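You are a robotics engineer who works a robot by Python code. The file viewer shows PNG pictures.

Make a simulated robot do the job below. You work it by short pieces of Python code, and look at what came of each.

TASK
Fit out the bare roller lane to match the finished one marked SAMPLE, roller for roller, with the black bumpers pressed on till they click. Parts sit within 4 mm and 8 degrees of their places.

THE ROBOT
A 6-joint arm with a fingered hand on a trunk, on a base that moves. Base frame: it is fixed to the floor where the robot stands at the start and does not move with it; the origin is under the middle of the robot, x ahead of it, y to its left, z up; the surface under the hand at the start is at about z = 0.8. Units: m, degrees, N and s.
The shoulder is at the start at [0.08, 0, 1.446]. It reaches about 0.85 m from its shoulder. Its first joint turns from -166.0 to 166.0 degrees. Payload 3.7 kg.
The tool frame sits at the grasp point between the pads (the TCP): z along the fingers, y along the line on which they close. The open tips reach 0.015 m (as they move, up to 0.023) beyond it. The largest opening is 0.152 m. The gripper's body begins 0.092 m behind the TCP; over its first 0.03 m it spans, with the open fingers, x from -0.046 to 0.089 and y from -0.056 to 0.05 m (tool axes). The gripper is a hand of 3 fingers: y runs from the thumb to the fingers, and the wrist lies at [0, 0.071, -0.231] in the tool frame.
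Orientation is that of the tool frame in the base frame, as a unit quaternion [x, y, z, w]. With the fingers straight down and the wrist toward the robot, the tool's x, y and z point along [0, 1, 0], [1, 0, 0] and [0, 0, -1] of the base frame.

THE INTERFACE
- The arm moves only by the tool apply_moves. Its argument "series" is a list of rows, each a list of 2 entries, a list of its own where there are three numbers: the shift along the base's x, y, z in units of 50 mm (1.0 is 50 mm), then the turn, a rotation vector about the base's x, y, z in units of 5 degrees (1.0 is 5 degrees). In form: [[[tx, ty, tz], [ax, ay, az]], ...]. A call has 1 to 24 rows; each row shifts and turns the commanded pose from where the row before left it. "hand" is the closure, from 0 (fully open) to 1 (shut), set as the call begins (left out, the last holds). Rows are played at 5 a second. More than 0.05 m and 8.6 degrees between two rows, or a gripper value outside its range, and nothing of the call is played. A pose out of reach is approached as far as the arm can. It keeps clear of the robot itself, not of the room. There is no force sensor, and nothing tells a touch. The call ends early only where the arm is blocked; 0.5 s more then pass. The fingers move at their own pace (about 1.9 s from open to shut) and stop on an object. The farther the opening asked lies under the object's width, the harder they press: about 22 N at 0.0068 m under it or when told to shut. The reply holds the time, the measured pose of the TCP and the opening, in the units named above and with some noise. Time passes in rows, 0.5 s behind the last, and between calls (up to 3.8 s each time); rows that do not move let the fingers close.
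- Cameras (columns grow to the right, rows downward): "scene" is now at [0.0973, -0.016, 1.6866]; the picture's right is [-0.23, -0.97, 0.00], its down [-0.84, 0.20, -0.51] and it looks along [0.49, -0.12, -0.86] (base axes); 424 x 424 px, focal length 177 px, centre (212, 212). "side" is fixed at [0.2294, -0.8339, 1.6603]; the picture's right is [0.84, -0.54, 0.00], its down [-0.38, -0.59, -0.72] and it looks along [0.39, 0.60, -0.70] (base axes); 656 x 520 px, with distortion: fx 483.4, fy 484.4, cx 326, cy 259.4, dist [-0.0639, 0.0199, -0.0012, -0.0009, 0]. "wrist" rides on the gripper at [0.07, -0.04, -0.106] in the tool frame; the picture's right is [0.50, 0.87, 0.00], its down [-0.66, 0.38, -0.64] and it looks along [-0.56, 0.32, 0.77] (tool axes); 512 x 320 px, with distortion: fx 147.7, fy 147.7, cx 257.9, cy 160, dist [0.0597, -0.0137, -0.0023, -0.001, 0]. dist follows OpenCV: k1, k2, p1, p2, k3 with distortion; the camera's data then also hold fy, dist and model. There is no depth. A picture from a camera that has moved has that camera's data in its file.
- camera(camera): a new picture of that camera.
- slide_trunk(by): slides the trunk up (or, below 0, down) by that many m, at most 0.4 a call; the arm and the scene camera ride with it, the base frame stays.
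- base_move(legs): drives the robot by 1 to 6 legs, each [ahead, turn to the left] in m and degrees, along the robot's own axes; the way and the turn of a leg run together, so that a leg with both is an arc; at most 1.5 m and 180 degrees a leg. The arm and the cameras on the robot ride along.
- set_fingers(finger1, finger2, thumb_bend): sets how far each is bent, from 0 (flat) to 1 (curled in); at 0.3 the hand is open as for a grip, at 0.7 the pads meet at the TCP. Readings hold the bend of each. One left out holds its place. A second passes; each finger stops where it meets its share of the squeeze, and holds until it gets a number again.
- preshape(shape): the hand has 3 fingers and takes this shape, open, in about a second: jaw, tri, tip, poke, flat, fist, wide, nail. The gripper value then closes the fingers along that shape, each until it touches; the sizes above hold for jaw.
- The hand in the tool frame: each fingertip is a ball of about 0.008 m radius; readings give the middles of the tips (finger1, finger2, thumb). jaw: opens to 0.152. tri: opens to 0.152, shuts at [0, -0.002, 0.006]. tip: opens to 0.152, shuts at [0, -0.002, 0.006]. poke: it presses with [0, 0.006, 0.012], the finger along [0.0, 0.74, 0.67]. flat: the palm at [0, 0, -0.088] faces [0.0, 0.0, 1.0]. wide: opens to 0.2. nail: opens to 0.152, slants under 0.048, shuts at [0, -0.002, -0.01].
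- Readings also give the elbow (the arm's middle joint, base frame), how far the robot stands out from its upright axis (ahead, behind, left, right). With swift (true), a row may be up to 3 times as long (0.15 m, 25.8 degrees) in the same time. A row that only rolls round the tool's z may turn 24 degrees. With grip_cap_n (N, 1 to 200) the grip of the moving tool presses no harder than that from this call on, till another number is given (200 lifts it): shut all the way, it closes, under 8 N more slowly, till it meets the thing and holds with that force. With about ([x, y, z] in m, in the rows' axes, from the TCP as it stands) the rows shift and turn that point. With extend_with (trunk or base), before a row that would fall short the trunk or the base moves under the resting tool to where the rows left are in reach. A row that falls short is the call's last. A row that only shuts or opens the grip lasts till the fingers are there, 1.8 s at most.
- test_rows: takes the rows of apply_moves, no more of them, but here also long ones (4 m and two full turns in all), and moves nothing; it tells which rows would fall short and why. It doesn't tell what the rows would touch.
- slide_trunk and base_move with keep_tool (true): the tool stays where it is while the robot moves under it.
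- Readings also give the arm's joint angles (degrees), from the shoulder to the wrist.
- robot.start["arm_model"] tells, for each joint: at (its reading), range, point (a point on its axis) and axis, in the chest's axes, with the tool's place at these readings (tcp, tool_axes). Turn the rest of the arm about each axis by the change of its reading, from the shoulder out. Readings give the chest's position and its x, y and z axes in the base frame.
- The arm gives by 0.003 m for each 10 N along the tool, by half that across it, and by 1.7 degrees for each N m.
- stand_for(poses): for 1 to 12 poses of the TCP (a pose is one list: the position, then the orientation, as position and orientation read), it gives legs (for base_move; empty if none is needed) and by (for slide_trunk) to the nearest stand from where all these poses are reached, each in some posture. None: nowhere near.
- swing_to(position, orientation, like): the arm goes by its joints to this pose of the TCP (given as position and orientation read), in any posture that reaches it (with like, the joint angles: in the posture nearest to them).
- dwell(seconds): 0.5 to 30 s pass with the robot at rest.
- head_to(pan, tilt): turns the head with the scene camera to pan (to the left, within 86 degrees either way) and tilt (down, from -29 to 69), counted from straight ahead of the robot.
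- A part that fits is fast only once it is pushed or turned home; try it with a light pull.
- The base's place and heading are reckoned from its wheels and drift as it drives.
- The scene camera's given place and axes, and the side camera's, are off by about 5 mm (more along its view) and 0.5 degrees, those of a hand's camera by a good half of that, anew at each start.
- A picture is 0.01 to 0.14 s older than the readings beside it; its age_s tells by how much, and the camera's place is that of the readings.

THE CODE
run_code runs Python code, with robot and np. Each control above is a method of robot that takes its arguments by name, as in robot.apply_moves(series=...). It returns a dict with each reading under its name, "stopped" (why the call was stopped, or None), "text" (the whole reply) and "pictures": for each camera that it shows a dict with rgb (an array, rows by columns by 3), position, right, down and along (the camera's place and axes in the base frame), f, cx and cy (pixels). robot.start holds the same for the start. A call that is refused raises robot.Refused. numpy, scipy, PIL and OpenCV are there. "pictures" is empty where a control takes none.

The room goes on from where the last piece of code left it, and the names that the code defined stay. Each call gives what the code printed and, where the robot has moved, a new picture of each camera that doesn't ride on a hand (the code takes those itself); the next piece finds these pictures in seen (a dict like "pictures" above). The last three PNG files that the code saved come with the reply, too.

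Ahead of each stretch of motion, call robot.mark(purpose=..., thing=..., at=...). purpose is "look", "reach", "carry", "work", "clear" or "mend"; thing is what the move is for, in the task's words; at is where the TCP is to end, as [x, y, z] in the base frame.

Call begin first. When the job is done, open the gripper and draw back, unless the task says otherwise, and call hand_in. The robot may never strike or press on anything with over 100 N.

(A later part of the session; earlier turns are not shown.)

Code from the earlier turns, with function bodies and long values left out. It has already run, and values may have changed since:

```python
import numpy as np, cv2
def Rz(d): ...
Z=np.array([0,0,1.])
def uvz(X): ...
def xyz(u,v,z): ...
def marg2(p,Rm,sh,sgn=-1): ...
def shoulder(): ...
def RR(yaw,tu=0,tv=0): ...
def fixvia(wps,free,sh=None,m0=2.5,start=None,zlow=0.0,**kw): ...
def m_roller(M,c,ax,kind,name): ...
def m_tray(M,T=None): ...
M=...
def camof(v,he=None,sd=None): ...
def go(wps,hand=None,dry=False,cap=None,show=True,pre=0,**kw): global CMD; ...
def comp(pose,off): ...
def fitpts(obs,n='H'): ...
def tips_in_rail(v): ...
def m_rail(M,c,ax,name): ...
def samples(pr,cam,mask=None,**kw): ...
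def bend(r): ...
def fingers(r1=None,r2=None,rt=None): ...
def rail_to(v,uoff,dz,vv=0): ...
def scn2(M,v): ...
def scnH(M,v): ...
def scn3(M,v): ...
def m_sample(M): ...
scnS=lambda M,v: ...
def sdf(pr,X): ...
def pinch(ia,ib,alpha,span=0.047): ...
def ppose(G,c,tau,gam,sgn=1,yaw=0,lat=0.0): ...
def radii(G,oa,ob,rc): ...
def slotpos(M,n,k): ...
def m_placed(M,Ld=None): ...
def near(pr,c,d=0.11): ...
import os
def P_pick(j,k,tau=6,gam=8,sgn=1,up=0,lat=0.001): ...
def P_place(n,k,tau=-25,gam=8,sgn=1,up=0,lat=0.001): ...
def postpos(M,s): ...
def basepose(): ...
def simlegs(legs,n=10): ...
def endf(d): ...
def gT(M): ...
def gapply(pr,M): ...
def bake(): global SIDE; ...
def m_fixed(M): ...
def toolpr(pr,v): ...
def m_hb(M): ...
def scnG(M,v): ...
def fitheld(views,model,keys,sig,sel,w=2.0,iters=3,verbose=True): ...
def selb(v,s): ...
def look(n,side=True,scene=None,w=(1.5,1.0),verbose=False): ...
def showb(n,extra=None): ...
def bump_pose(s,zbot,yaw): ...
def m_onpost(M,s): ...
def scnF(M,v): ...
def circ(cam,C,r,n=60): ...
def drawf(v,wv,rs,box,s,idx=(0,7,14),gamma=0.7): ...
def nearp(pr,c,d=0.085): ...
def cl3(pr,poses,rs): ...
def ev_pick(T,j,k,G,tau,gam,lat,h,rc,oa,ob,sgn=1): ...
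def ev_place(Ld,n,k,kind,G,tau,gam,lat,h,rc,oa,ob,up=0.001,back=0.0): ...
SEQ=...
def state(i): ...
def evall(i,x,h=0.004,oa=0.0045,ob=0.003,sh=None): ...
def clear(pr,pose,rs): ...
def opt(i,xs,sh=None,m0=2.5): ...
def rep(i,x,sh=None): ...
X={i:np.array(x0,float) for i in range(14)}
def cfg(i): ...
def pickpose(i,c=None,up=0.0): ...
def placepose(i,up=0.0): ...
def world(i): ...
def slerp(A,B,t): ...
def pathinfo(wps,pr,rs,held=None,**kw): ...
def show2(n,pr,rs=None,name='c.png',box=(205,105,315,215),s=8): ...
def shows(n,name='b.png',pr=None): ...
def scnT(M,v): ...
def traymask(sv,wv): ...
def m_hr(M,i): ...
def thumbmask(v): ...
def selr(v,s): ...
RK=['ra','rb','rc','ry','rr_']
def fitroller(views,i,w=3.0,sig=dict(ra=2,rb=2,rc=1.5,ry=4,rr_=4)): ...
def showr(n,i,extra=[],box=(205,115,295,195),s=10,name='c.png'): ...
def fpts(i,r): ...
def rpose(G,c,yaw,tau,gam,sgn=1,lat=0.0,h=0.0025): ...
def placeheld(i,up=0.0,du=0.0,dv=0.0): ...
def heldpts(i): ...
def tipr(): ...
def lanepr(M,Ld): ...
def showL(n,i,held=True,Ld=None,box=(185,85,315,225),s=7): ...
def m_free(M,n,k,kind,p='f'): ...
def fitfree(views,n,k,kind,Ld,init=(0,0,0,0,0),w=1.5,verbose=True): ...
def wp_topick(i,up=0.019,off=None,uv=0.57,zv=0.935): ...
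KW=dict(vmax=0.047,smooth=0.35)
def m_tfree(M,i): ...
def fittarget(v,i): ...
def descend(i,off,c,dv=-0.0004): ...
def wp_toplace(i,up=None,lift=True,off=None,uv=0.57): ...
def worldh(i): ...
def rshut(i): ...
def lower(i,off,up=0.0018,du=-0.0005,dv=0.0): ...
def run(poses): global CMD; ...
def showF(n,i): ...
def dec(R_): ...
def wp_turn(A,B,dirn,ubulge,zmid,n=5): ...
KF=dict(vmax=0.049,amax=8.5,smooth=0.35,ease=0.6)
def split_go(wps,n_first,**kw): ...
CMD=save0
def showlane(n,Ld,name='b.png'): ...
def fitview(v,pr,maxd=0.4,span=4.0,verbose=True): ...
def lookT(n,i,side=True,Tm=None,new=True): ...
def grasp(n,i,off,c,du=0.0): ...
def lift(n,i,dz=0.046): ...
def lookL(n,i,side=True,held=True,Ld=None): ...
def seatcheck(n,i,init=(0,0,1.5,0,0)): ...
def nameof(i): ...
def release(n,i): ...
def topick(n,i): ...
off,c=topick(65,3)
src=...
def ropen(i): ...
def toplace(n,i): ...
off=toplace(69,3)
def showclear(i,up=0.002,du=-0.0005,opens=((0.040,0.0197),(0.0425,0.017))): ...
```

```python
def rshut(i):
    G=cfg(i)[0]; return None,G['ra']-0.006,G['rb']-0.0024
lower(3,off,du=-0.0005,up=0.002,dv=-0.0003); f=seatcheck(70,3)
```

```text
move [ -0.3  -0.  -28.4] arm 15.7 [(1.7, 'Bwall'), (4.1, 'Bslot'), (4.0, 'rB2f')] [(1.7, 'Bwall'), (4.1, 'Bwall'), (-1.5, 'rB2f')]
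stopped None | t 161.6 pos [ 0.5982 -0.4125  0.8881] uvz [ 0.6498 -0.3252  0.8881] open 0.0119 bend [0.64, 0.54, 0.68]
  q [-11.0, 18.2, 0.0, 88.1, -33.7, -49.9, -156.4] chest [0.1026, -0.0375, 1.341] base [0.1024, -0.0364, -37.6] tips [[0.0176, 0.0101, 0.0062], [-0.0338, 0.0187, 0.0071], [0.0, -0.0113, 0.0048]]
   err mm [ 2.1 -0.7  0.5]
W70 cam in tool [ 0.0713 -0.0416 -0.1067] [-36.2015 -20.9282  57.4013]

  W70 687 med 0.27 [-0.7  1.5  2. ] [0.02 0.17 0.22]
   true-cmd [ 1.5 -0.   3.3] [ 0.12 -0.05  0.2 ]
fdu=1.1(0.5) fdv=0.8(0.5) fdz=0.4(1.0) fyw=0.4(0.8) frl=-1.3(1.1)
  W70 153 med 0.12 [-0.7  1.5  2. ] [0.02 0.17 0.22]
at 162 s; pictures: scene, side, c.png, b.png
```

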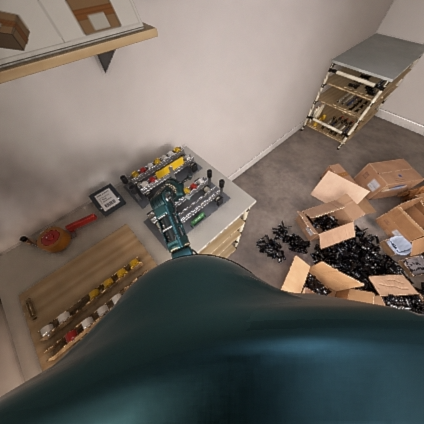

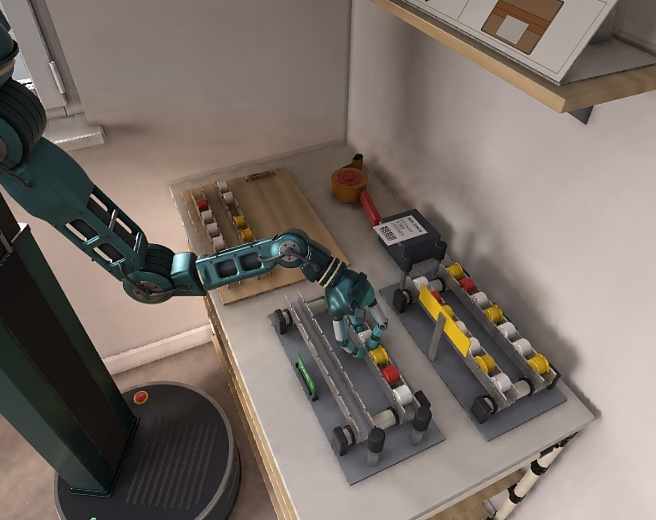

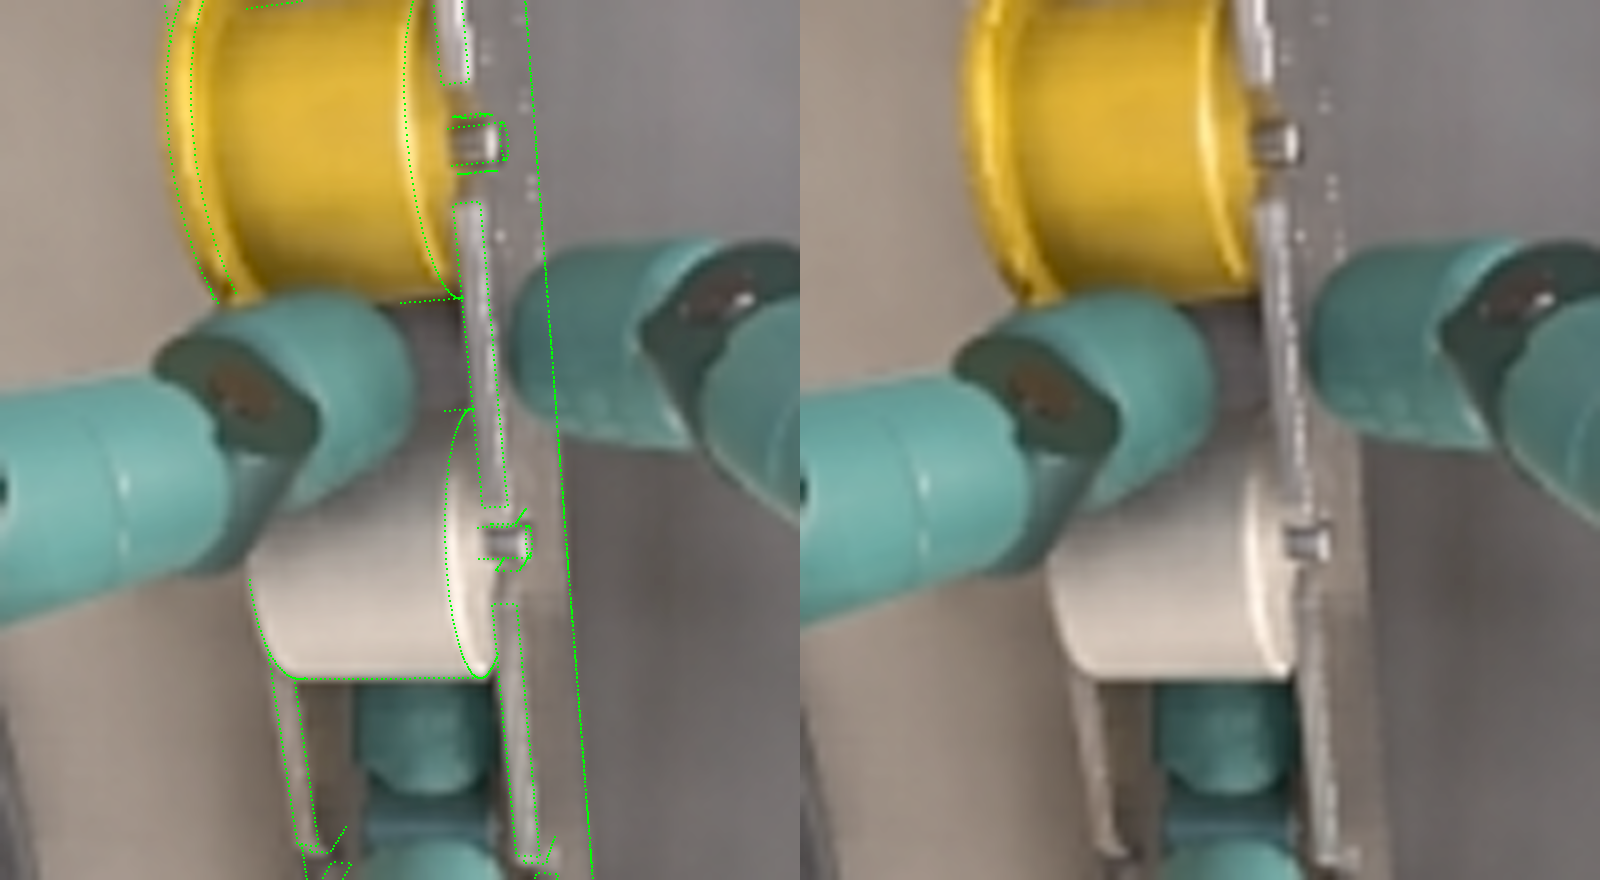

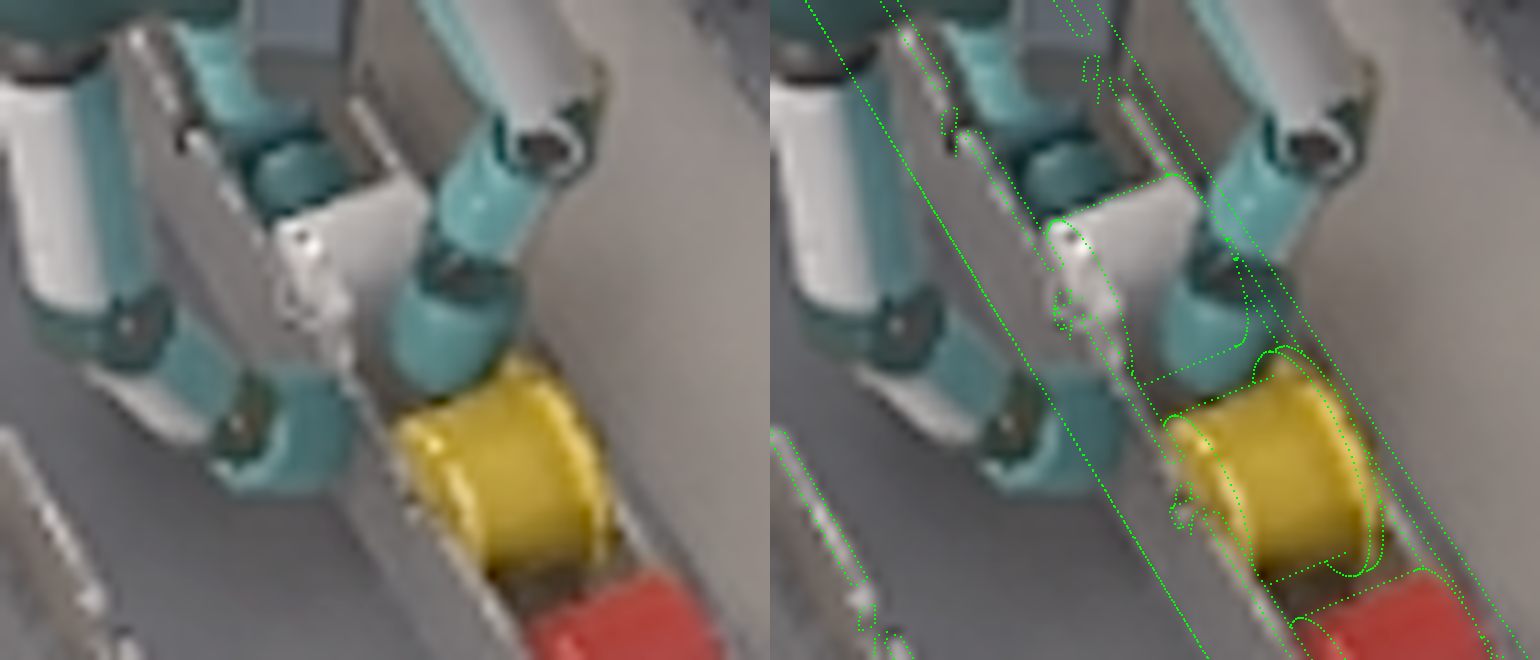

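```python
src='''
def release(n,i,rs=None):
    robot.mark(purpose='clear',thing=nameof(i),at=(CMD[0]+Z*0.036).tolist())
    fingers(*(ropen(min(i+1,13)) if rs is None else rs)); f=seatcheck(n,i,init=(0.3,0,0,0,0)); os.replace('c.png','a.png')
    hp,hR=camof('W%d'%n)['hand']; me=m_roller(M,*slotpos(M,*SEQ[i][1]),SEQ[i][2],'me'); own=[x[0] for x in cl3(me,[(hp+Z*z,hR) for z in (0,0.003,0.006,0.009)],tipr())]
    print('   own clearance',np.round(own,1))
    assert abs(f[0])<2.6 and abs(f[1])<2.2 and f[2]<2 and abs(f[3])<5.5 and abs(f[4])<5 and min(own)>0
def topick(n,i,reset=False):
    wps=wp_topick(i); ps,m,cc=pathinfo(wps,world(i),tipr(),**KW)
    if m.min()<1.2: wps=fixvia(wps,[2,3],zlow=0.004,m0=2.2,**KW); ps,m,cc=pathinfo(wps,world(i),tipr(),**KW)
    assert m.min()>0.3 and cc[2:-2].min()>10 and cc.min()>0.5 and len(ps)<=24
    robot.mark(purpose='reach',thing=nameof(i),at=pickpose(i)[0].tolist())
    go(wps,**KW)
    if reset: fingers(*ropen(i))
    off=lookT(n,i); c=fittarget('W%d'%n,i); show2(n,m_tray(M,state(i)[0]),box=(195,95,325,225),s=6); showlane(n,state(i)[1])
    print('   open radii',np.round(np.array(tipr())*1e3,1),'clear',[(round(a[0],1),a[1]) for a in cl3(nearp(m_tray(M,state(i)[0]),c),[pickpose(i,c,up=z) for z in (0,0.004,0.008)],tipr())])
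    return off,c
'''
open('lib12.py','a').write(src); exec(src)
OFFT=(xyz(-0.001,-0.0016,0.003),np.eye(3))
release(71,3,(None,0.0435,0.0155)); off,c=topick(72,4,reset=True)
```

```text
stopped None | t 163.0 pos [ 0.5984 -0.41    0.8901] uvz [ 0.6496 -0.3227  0.8901] open 0.0156 bend [0.64, 0.51, 0.67]
  q [-11.1, 18.1, 0.0, 88.3, -33.7, -50.1, -156.5] chest [0.1023, -0.0372, 1.341] base [0.1024, -0.0364, -37.6] tips [[0.0176, 0.0101, 0.0062], [-0.0377, 0.0215, 0.0062], [-0.0001, -0.0152, 0.0072]]
W71 cam in tool [ 0.0722 -0.0412 -0.1062] [-36.1152 -20.8843  57.4881]

  W71 686 med 0.26 [-0.5  0.2  0.9] [0.02 0.18 0.17]
   true-cmd [1.2 0.8 3.9] [ 0.05 -0.01  0.24]
fdu=1.4(0.4) fdv=-0.1(0.5) fdz=0.4(1.0) fyw=-2.8(0.7) frl=-4.3(0.9)
  W71 173 med 0.23 [-0.5  0.2  0.9] [0.02 0.18 0.17]
   own clearance [7.4 2.7 0.9]
   arm [14, 12, 13, 16, 16, 15, 14, 14, 14, 13, 9, 7, 5, 6, 8]
   clear [2, 12, 27, 32, 37, 33, 34, 65, 46, 44, 44, 33, 22, 9, 3]
   rows 15 q4 min 90 q6 min -110 max -51 q7 -160..-97 maxstep 8 elbow z 1.00
stopped None | t 167.5 pos [0.4784 0.0638 0.8556] uvz [0.4649 0.1298 0.8556] open 0.016 bend [0.64, 0.51, 0.66]
  q [-78.9, 5.3, 0.0, 109.0, -47.2, -107.2, -96.9] chest [0.1025, -0.0377, 1.341] base [0.1024, -0.0364, -37.6] tips [[0.0176, 0.0101, 0.0062], [-0.0377, 0.0215, 0.0062], [0.0002, -0.0161, 0.0057]]
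   err mm [ 2.2 -0.8 -0.1] deg [-0.04 -0.09  0.2 ]
stopped None | t 168.4 pos [0.4783 0.0637 0.8559] uvz [0.4648 0.1296 0.8559] open 0.0194 bend [0.64, 0.53, 0.64]
  q [-78.8, 5.3, 0.0, 109.1, -47.2, -107.2, -97.0] chest [0.1025, -0.0374, 1.341] base [0.1024, -0.0364, -37.6] tips [[0.0176, 0.0101, 0.0062], [-0.0367, 0.0206, 0.0067], [0.0005, -0.0211, 0.0065]]
W72 cam in tool [ 0.0696 -0.0387 -0.1078] [-36.0996 -20.8249  57.5058]

  W72 960 med 0.27 [-1.3  0.2  1.8] [0.12 0.   0.  ]
   true-cmd [ 0.4 -0.2  2.7] [ 0.03 -0.15  0.32]
   true-wanted [ 1.4  1.4 18.7] [ 0.03 -0.15  0.32]
fdu=0.5(0.2) fdv=-0.1(0.3) fyw=0.0(1.0)
  W72 110 med 0.21 [-1.3  0.2  1.8] [0.12 0.   0.  ]
   open radii [20.3 42.1 21.1] clear [(6.6, 'twall:0'), (1.9, 't03:4'), (1.6, 'twall:2')]
at 168 s; pictures: scene, side, a.png, c.png, b.png
```

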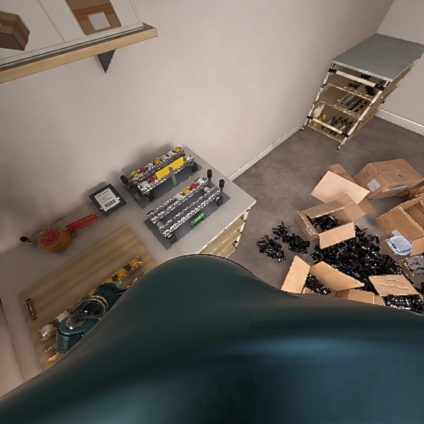

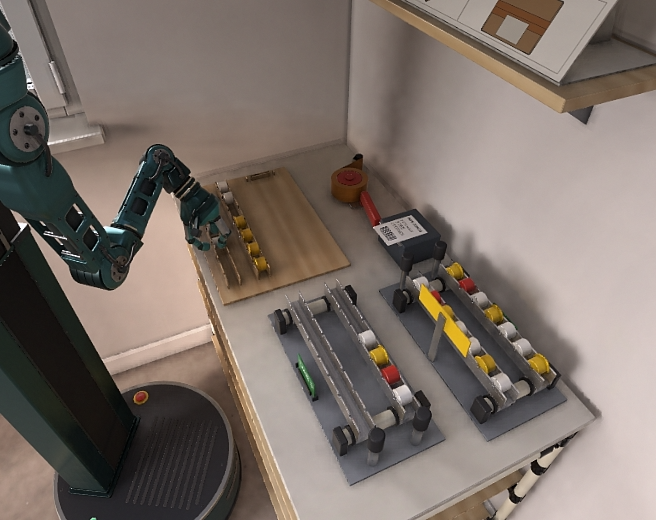

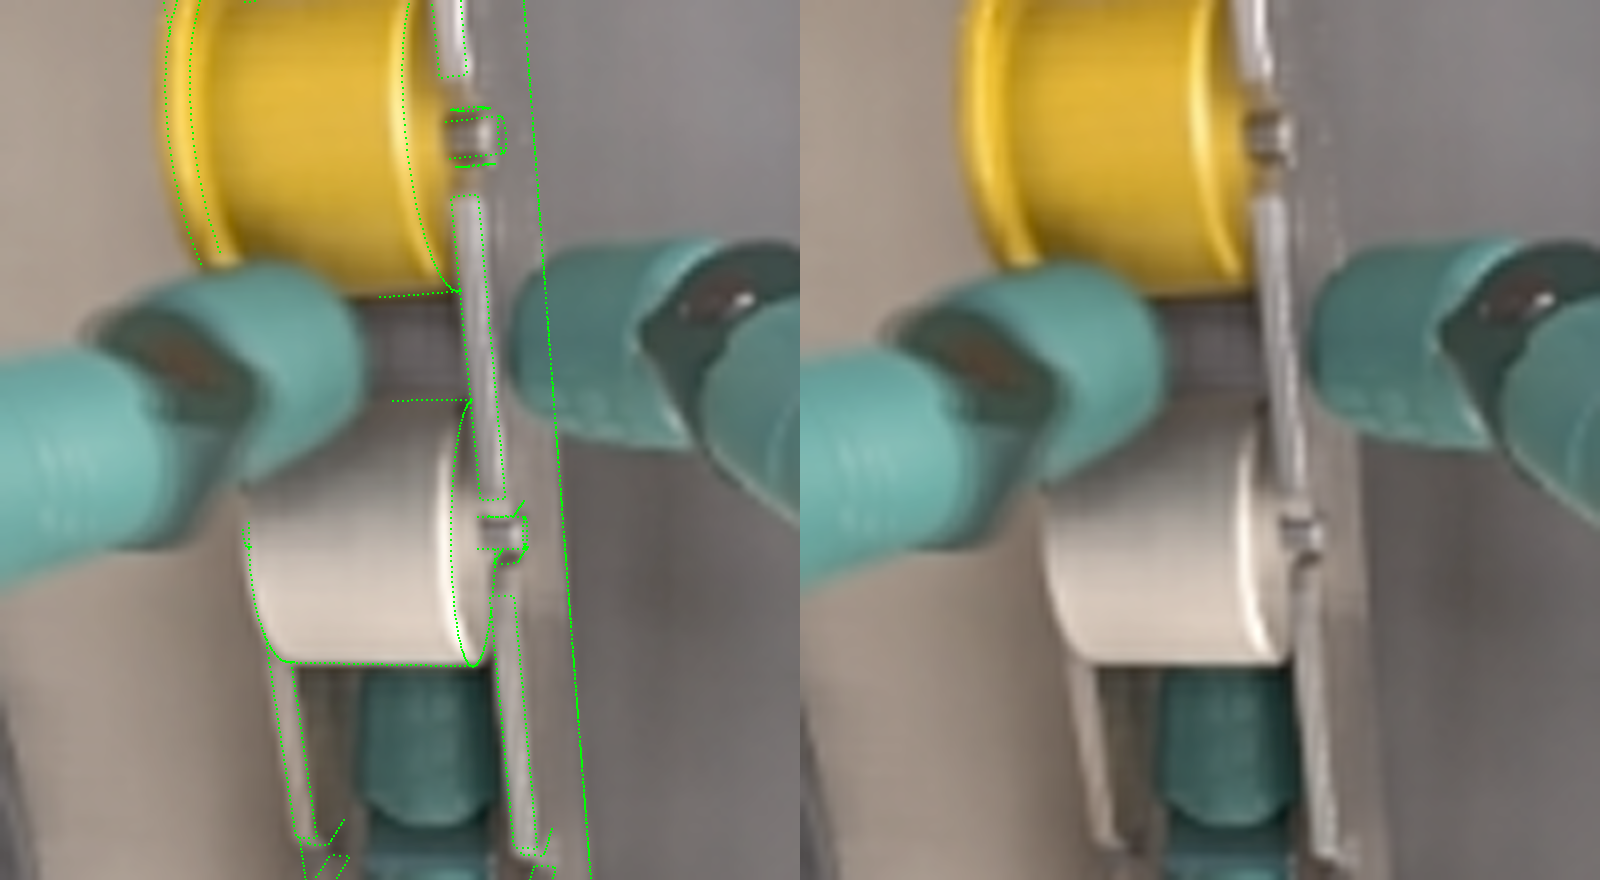

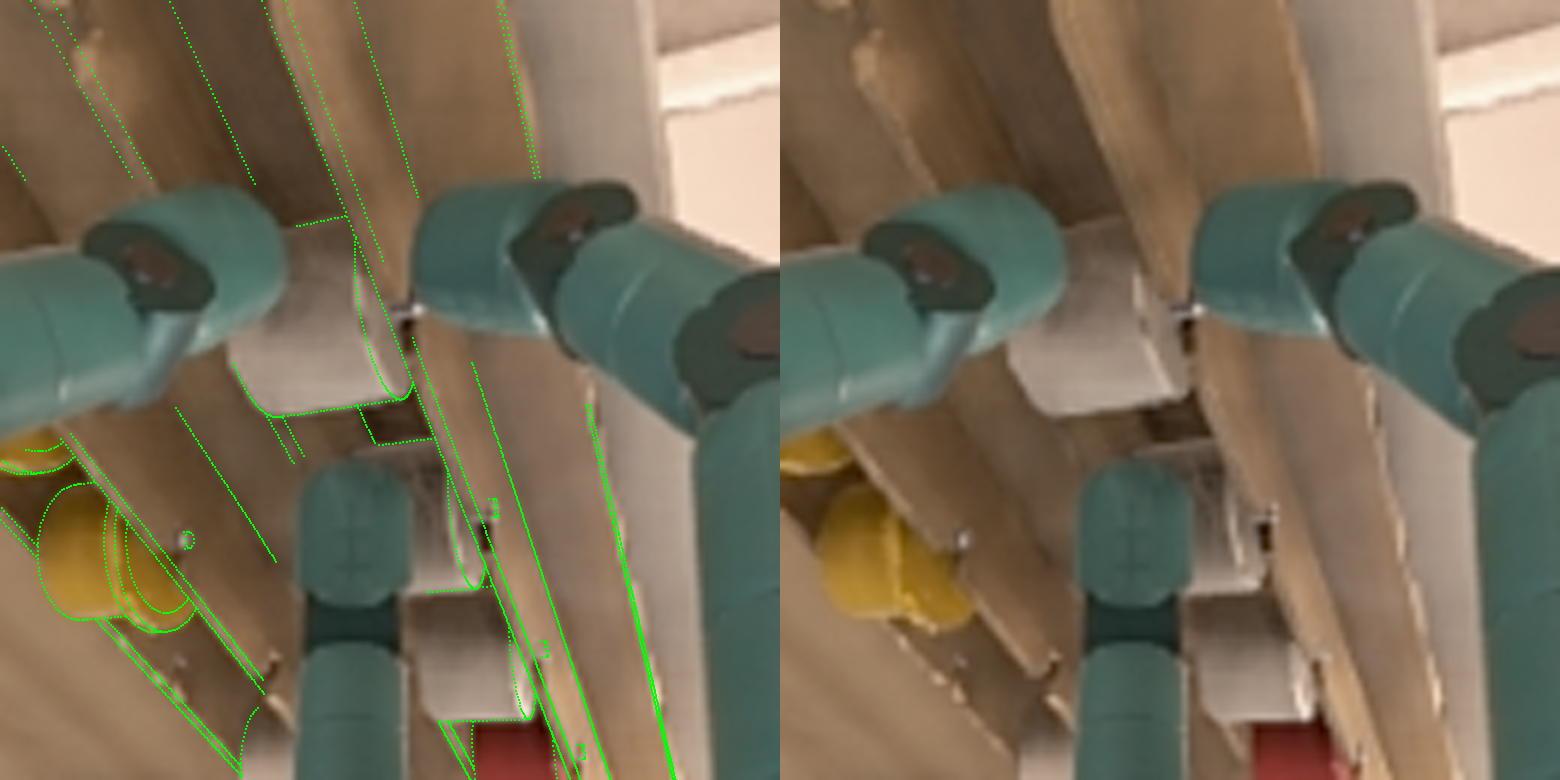

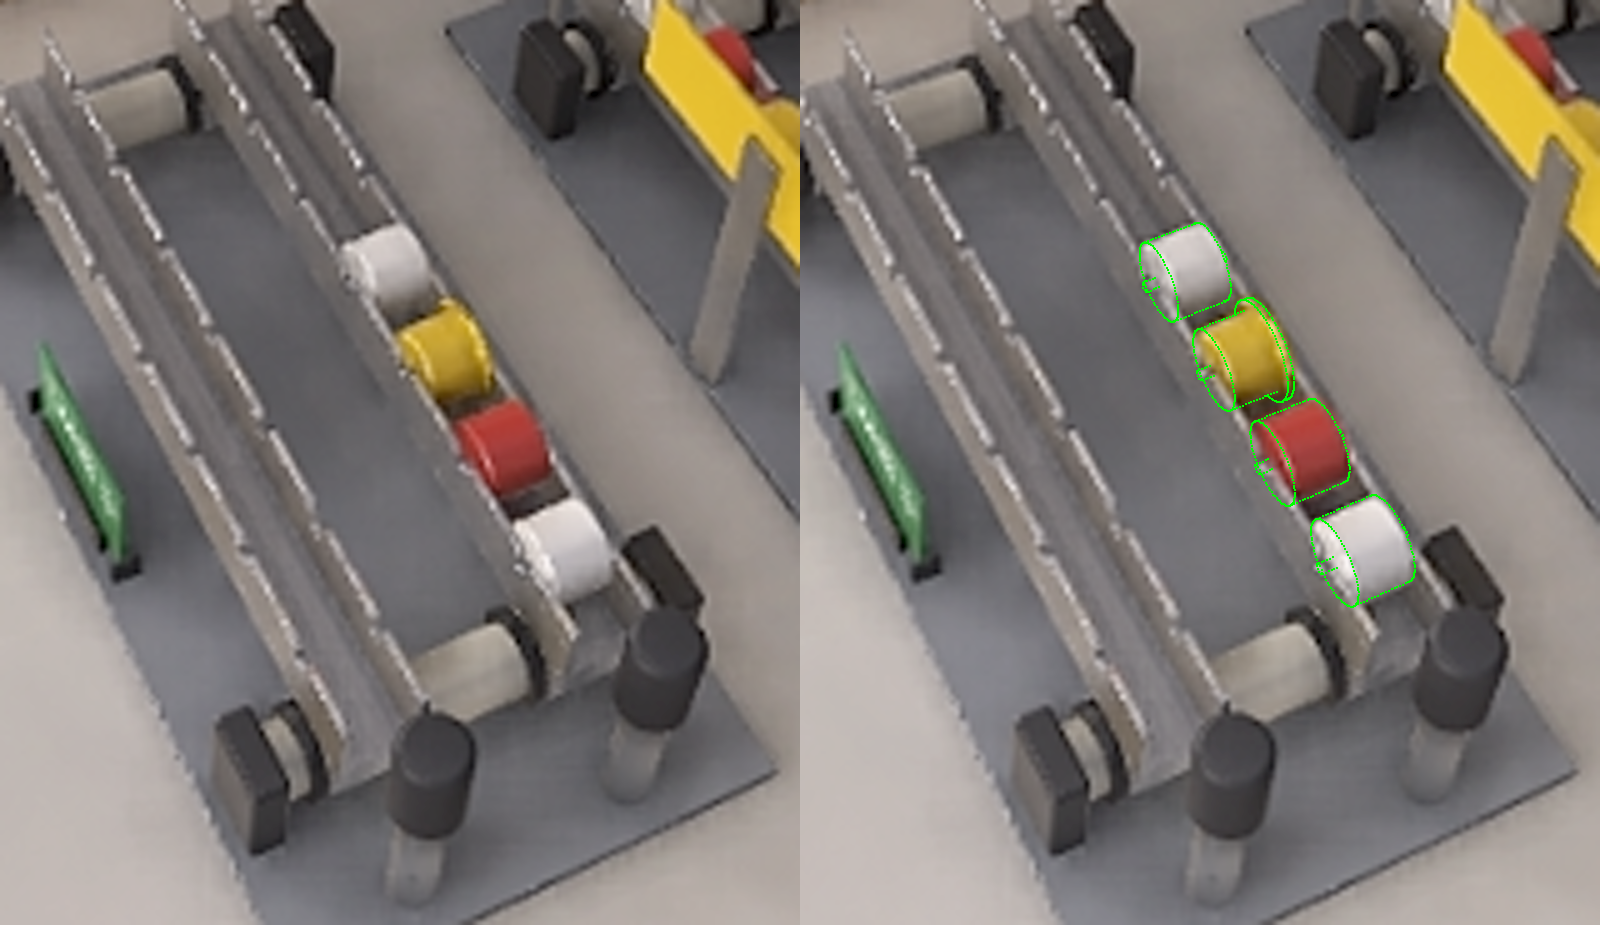

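```python
X[4][3]=-23
grasp(73,4,off,c); lift(75,4); off=toplace(76,4); showclear(4)
```

```text
rows 3 q4 min 106 q6 min -107 max -105 q7 -96..-93 maxstep 2 elbow z 1.00
stopped None | t 169.4 pos [0.4777 0.0644 0.8377] uvz [0.4641 0.1303 0.8377] open 0.0194 bend [0.64, 0.53, 0.64]
  q [-78.8, 4.3, 0.0, 106.2, -46.5, -105.0, -93.7] chest [0.1025, -0.0374, 1.341] base [0.1024, -0.0364, -37.6] tips [[0.0176, 0.0101, 0.0062], [-0.0367, 0.0206, 0.0067], [0.0005, -0.0211, 0.0065]]
   err mm [2.3 1.  0.7] deg [-0.08 -0.28  0.04]
W73 cam in tool [ 0.0711 -0.0407 -0.1066] [-36.3172 -20.8581  57.3922]

  W73 941 med 0.27 [-1.9 -0.9  2. ] [0.11 0.01 0.05]
   true-cmd [ 0.1 -0.4  2.9] [ 0.05 -0.24  0.14]
   true-wanted [ 0.2 -0.1  0.2] [ 0.02 -0.09 -0.17]
   vs roller [-0.3 -0.   0.2]
stopped None | t 170.7 pos [0.4779 0.0648 0.8378] uvz [0.4642 0.1307 0.8378] open 0.0161 bend [0.64, 0.56, 0.66]
  q [-78.8, 4.3, 0.0, 106.2, -46.5, -104.9, -93.7] chest [0.1027, -0.0372, 1.341] base [0.1024, -0.0364, -37.6] tips [[0.0176, 0.0101, 0.0062], [-0.0298, 0.0178, 0.0069], [0.0001, -0.0161, 0.0064]]
   radii [20.3 34.7 16.1]
W74 cam in tool [ 0.0709 -0.0406 -0.1069] [-36.2187 -20.803   57.3551]
   rows 4 q4 min 107 q6 min -112 max -106 q7 -101..-94 maxstep 4 elbow z 1.00
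stopped None | t 171.8 pos [0.4775 0.063  0.8846] uvz [0.4641 0.1288 0.8846] open 0.0164 bend [0.64, 0.56, 0.66]
  q [-78.9, 6.7, 0.0, 113.7, -48.9, -111.7, -101.4] chest [0.1025, -0.0375, 1.341] base [0.1024, -0.0364, -37.6] tips [[0.0176, 0.0101, 0.0062], [-0.0298, 0.0168, 0.006], [0.0001, -0.0161, 0.0064]]
   err mm [ 2.3 -0.4  1.6] deg [-0.09 -0.28  0.15]
W75 cam in tool [ 0.0712 -0.0389 -0.1074] [-36.2881 -20.9459  57.4534]
ra=-0.8(0.1) rb=-1.7(0.3) rc=-0.4(0.3) ry=1.1(0.3) rr_=1.7(0.3) n [241] med 0.23
   radii [20.3 34.2 16.1]
   arm [5, 7, 10, 13, 15, 16, 17, 18, 19, 20, 20, 20, 20]
   clear [26, 28, 39, 45, 71, 64, 40, 31, 32, 27, 20, 10, 4]
   rows 13 q4 min 95 q6 min -110 max -64 q7 -147..-105 maxstep 7 elbow z 1.01
stopped None | t 174.7 pos [ 0.6019 -0.3609  0.9153] uvz [ 0.6463 -0.2736  0.9153] open 0.0164 bend [0.64, 0.56, 0.66]
  q [-19.0, 18.0, 0.0, 94.9, -42.0, -63.8, -145.5] chest [0.1025, -0.0373, 1.341] base [0.1024, -0.0364, -37.6] tips [[0.0176, 0.0101, 0.0062], [-0.0298, 0.0168, 0.006], [0.0001, -0.0161, 0.0064]]
   err mm [2.4 0.1 1. ] deg [0.16 0.01 0.19]
W76 cam in tool [ 0.0708 -0.0391 -0.1076] [-36.3169 -20.9708  57.4094]
ra=0.0(0.2) rb=-0.1(0.3) rc=-1.9(0.3) ry=0.8(0.3) rr_=2.5(0.3) n [242] med 0.25

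  W76 706 med 0.34 [-0.4  0.2  1.7] [-0.06 -0.01  0.1 ]
   true-cmd [1.3 0.7 3.3] [ 0.14 -0.01  0.32]
   roller-seat [ 0.8  1.5 28.4] yaw -0.5 roll 0.6
shut [(7.4, 'Bwall'), (4.0, 'Blow'), (5.6, 'Bwall')] arm 18.9
open 0.04 0.0197 [(7.4, 'Bwall'), (3.6, 'Bslot'), (4.9, 'rB3')] own [11.0, 2.7, 2.0]
open 0.0425 0.017 [(7.4, 'Bwall'), (2.6, 'Bwall'), (5.8, 'rB3')] own [11.0, 4.9, -0.1]
at 175 s; pictures: scene, side, a.png, c.png, b.png
```

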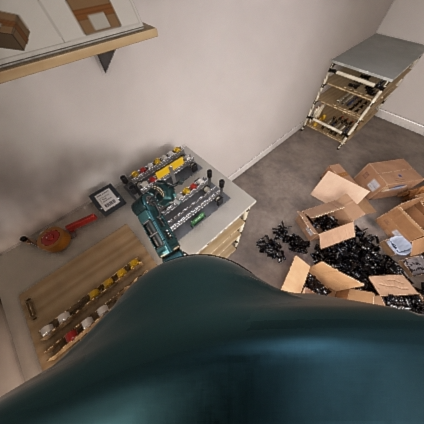

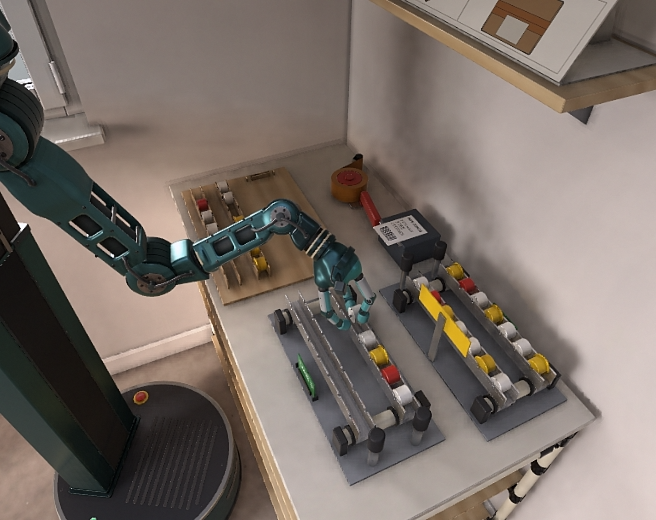

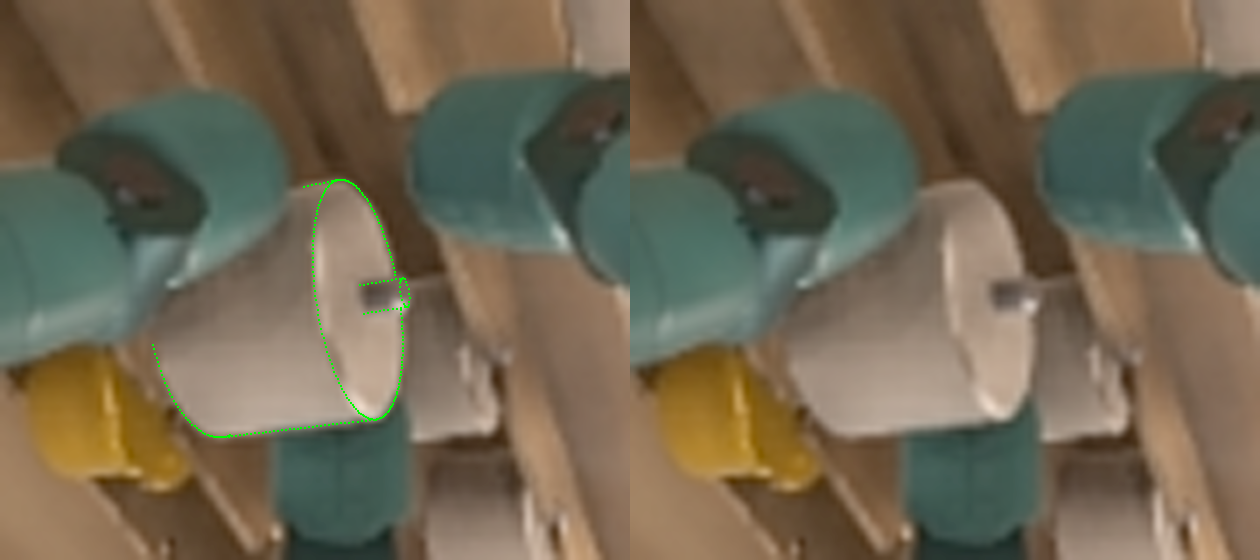

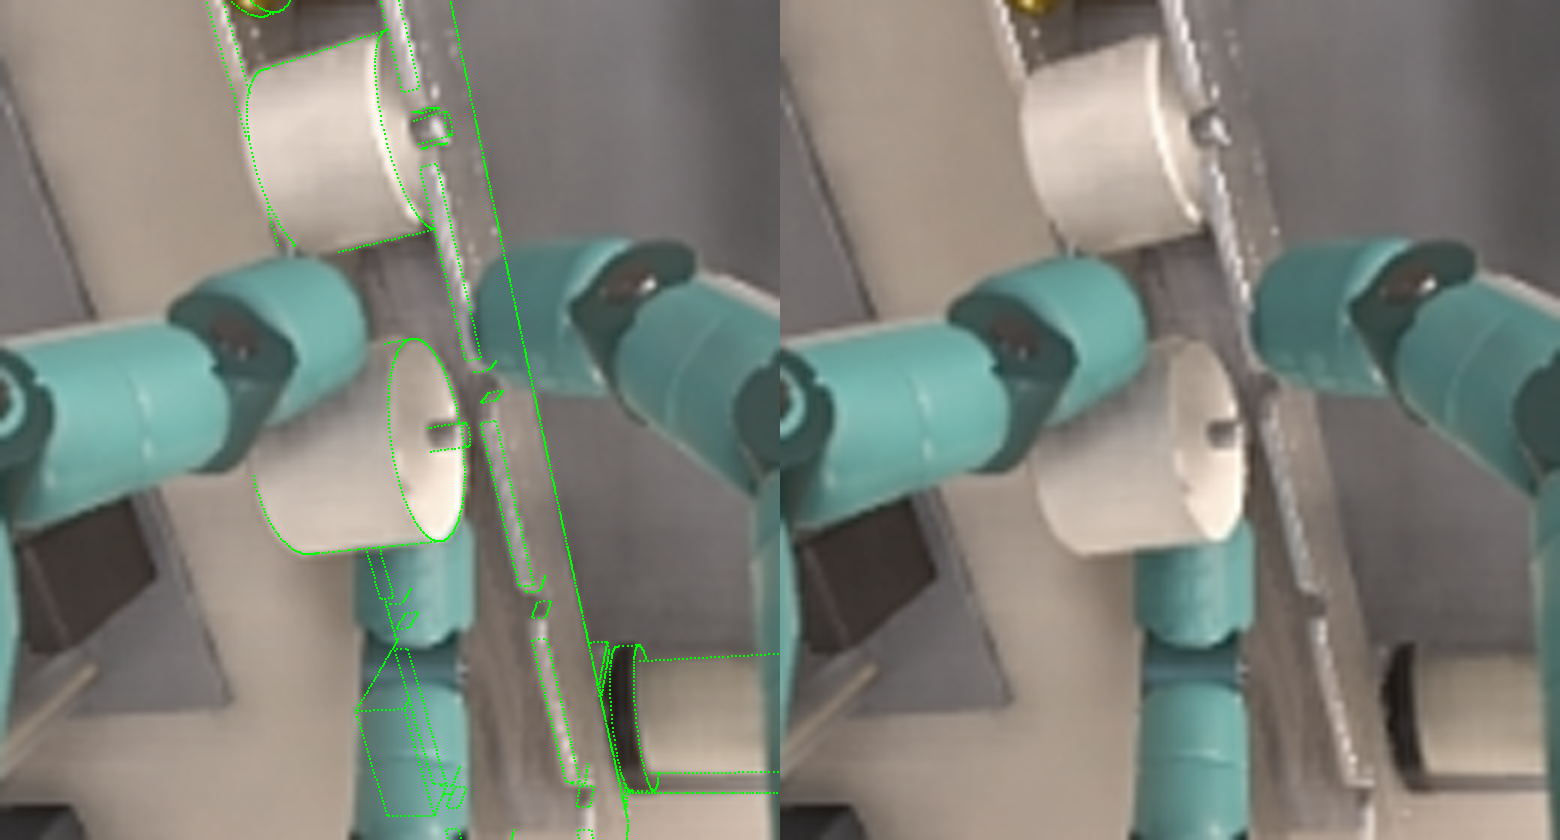

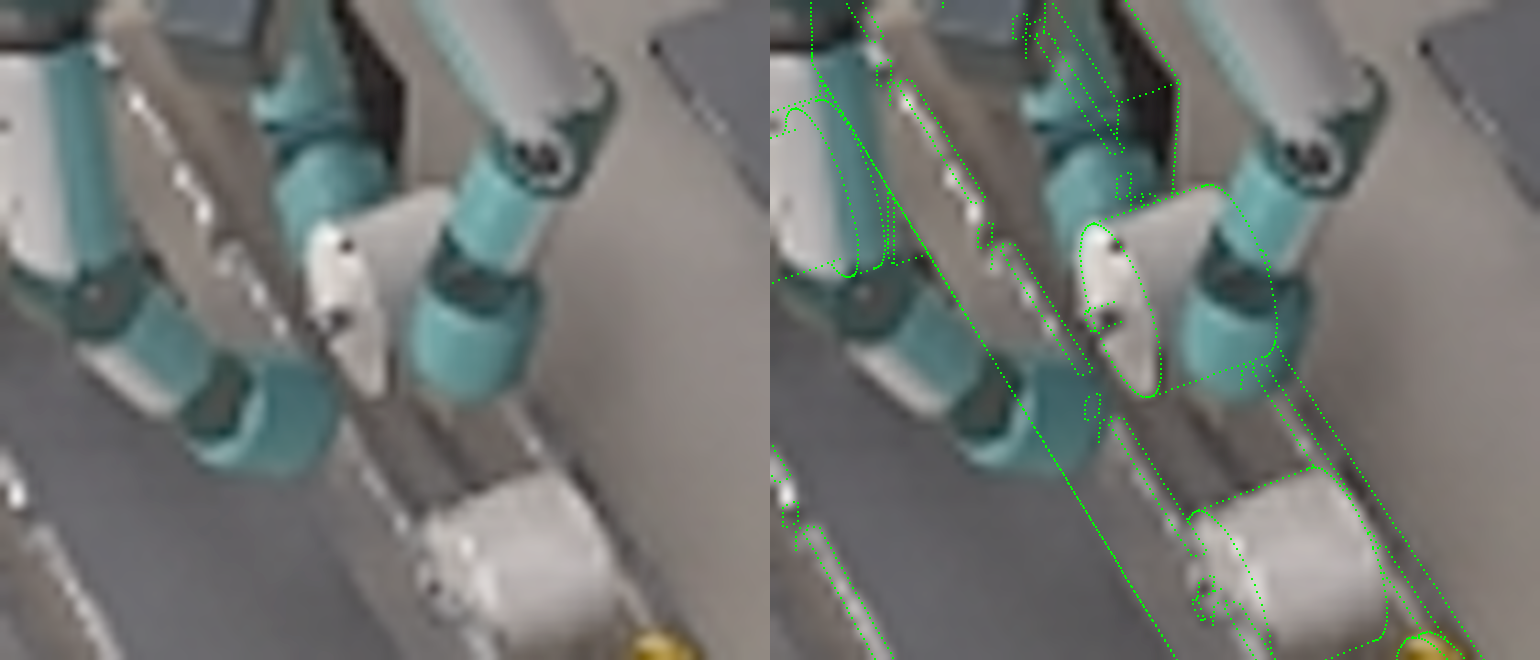

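```python
lower(4,off,du=-0.0009,up=0.0018,dv=-0.0003); f=seatcheck(77,4)
assert abs(f[0])<2.3 and abs(f[1])<2.3 and f[2]<3.5 and abs(f[3])<5 and abs(f[4])<5
os.replace('c.png','d.png')
release(78,4)
y,tu_,tv_=dec(CMD[1]); A=(CMD[0]+xyz(0,0.004,0.04),RR(y-13,tu_+1,tv_+1)); w0=[(CMD[0]+Z*0.016,CMD[1],0.35),A]
ps0,m0,cc0=pathinfo(w0,world(5),tipr(),vmax=0.04,amax=8.5,smooth=0)
Hv=comp(pickpose(5,up=0.020),(xyz(-0.0006,0.0015,0.0016),np.eye(3))); B=(Hv[0]+Z*0.016,Hv[1])
wv=wp_turn(A,B,-1,0.02,lambda v:0.94 if v<-0.05 else 0.9)
wps=fixvia(wv+[B,Hv+(0.35,)],[0,1,2,3],start=A,zlow=0.008,**KF)
save0=CMD; CMD=A; ps,m,cc=pathinfo(wps,world(5),tipr(),**KF); CMD=save0; print(len(ps),[uvz(w[0]).round(3).tolist() for w in wps])
```

```text
move [ -1.5  -1.5 -27.5] arm 18.8 [(6.9, 'Bwall'), (4.2, 'Bwall'), (5.9, 'Bwall')] [(6.9, 'Bwall'), (2.7, 'Bwall'), (4.2, 'rB3')]
stopped None | t 176.2 pos [ 0.5999 -0.3621  0.8879] uvz [ 0.6445 -0.2751  0.8879] open 0.0166 bend [0.64, 0.56, 0.65]
  q [-18.8, 16.2, 0.0, 91.2, -44.1, -58.7, -141.4] chest [0.1026, -0.0372, 1.341] base [0.1024, -0.0363, -37.6] tips [[0.0176, 0.0101, 0.0062], [-0.0301, 0.0165, 0.0062], [0.0001, -0.0161, 0.0064]]
   err mm [2.  0.1 1.1]
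W77 cam in tool [ 0.0707 -0.04   -0.1078] [-36.1929 -20.9011  57.3342]

  W77 713 med 0.34 [-0.1  1.1  2.4] [0.02 0.04 0.01]
   true-cmd [1.5 1.2 4.3] [-0.06  0.03  0.44]
fdu=0.5(0.6) fdv=0.9(0.5) fdz=1.7(1.0) fyw=-0.2(0.8) frl=0.5(1.4)
  W77 141 med 0.12 [-0.1  1.1  2.4] [0.02 0.04 0.01]
stopped None | t 177.5 pos [ 0.5997 -0.3618  0.8885] uvz [ 0.6442 -0.2748  0.8885] open 0.0177 bend [0.64, 0.53, 0.65]
  q [-18.8, 16.1, 0.0, 91.3, -44.2, -58.6, -141.3] chest [0.1025, -0.0374, 1.341] base [0.1024, -0.0364, -37.6] tips [[0.0176, 0.0101, 0.0062], [-0.035, 0.0194, 0.0063], [0.0008, -0.0179, 0.006]]
W78 cam in tool [ 0.0709 -0.0393 -0.1056] [-36.257  -20.9767  57.5159]

  W78 727 med 0.32 [-1.   0.4  1.6] [ 0.01 -0.14 -0.01]
   true-cmd [0.3 0.6 3.1] [-0.15 -0.13  0.3 ]
fdu=-0.9(0.7) fdv=0.1(0.5) fdz=-0.7(1.0) fyw=0.2(1.0) frl=1.7(1.6)
  W78 129 med 0.15 [-1.   0.4  1.6] [ 0.01 -0.14 -0.01]
   own clearance [12.1  2.2  0.7]
   arm [19, 19, 21, 22]
   clear [2, 4, 13, 20]
   via shift [ 1.5 -0.4 -0.8 -0.2  0.2  9.4 -1.9 -1.3  0.7 -1.4  9.3  2.8 -0.5  1.7 -6.3  6.1  5.  -1.  -0.6 -4.8] margins [23. 25. 22. 15.  9.  5.  2.  2.  2.  1.  1.  1.  1.  1.  1.  2.  3.  1.  2.  4.  7.  8.]
   arm [23, 25, 22, 15, 9, 5, 2, 2, 2, 1, 1, 1, 1, 1, 1, 2, 3, 1, 2, 4, 7, 8]
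   clear [22, 26, 29, 29, 30, 30, 42, 52, 65, 99, 99, 77, 70, 69, 69, 68, 66, 47, 28, 17, 13, 6]
22 [[0.654, -0.179, 0.932], [0.724, -0.097, 0.932], [0.709, 0.046, 0.895], [0.654, 0.163, 0.892], [0.565, 0.21, 0.875], [0.565, 0.21, 0.859]]
at 178 s; pictures: scene, side, d.png, a.png, b.png
```

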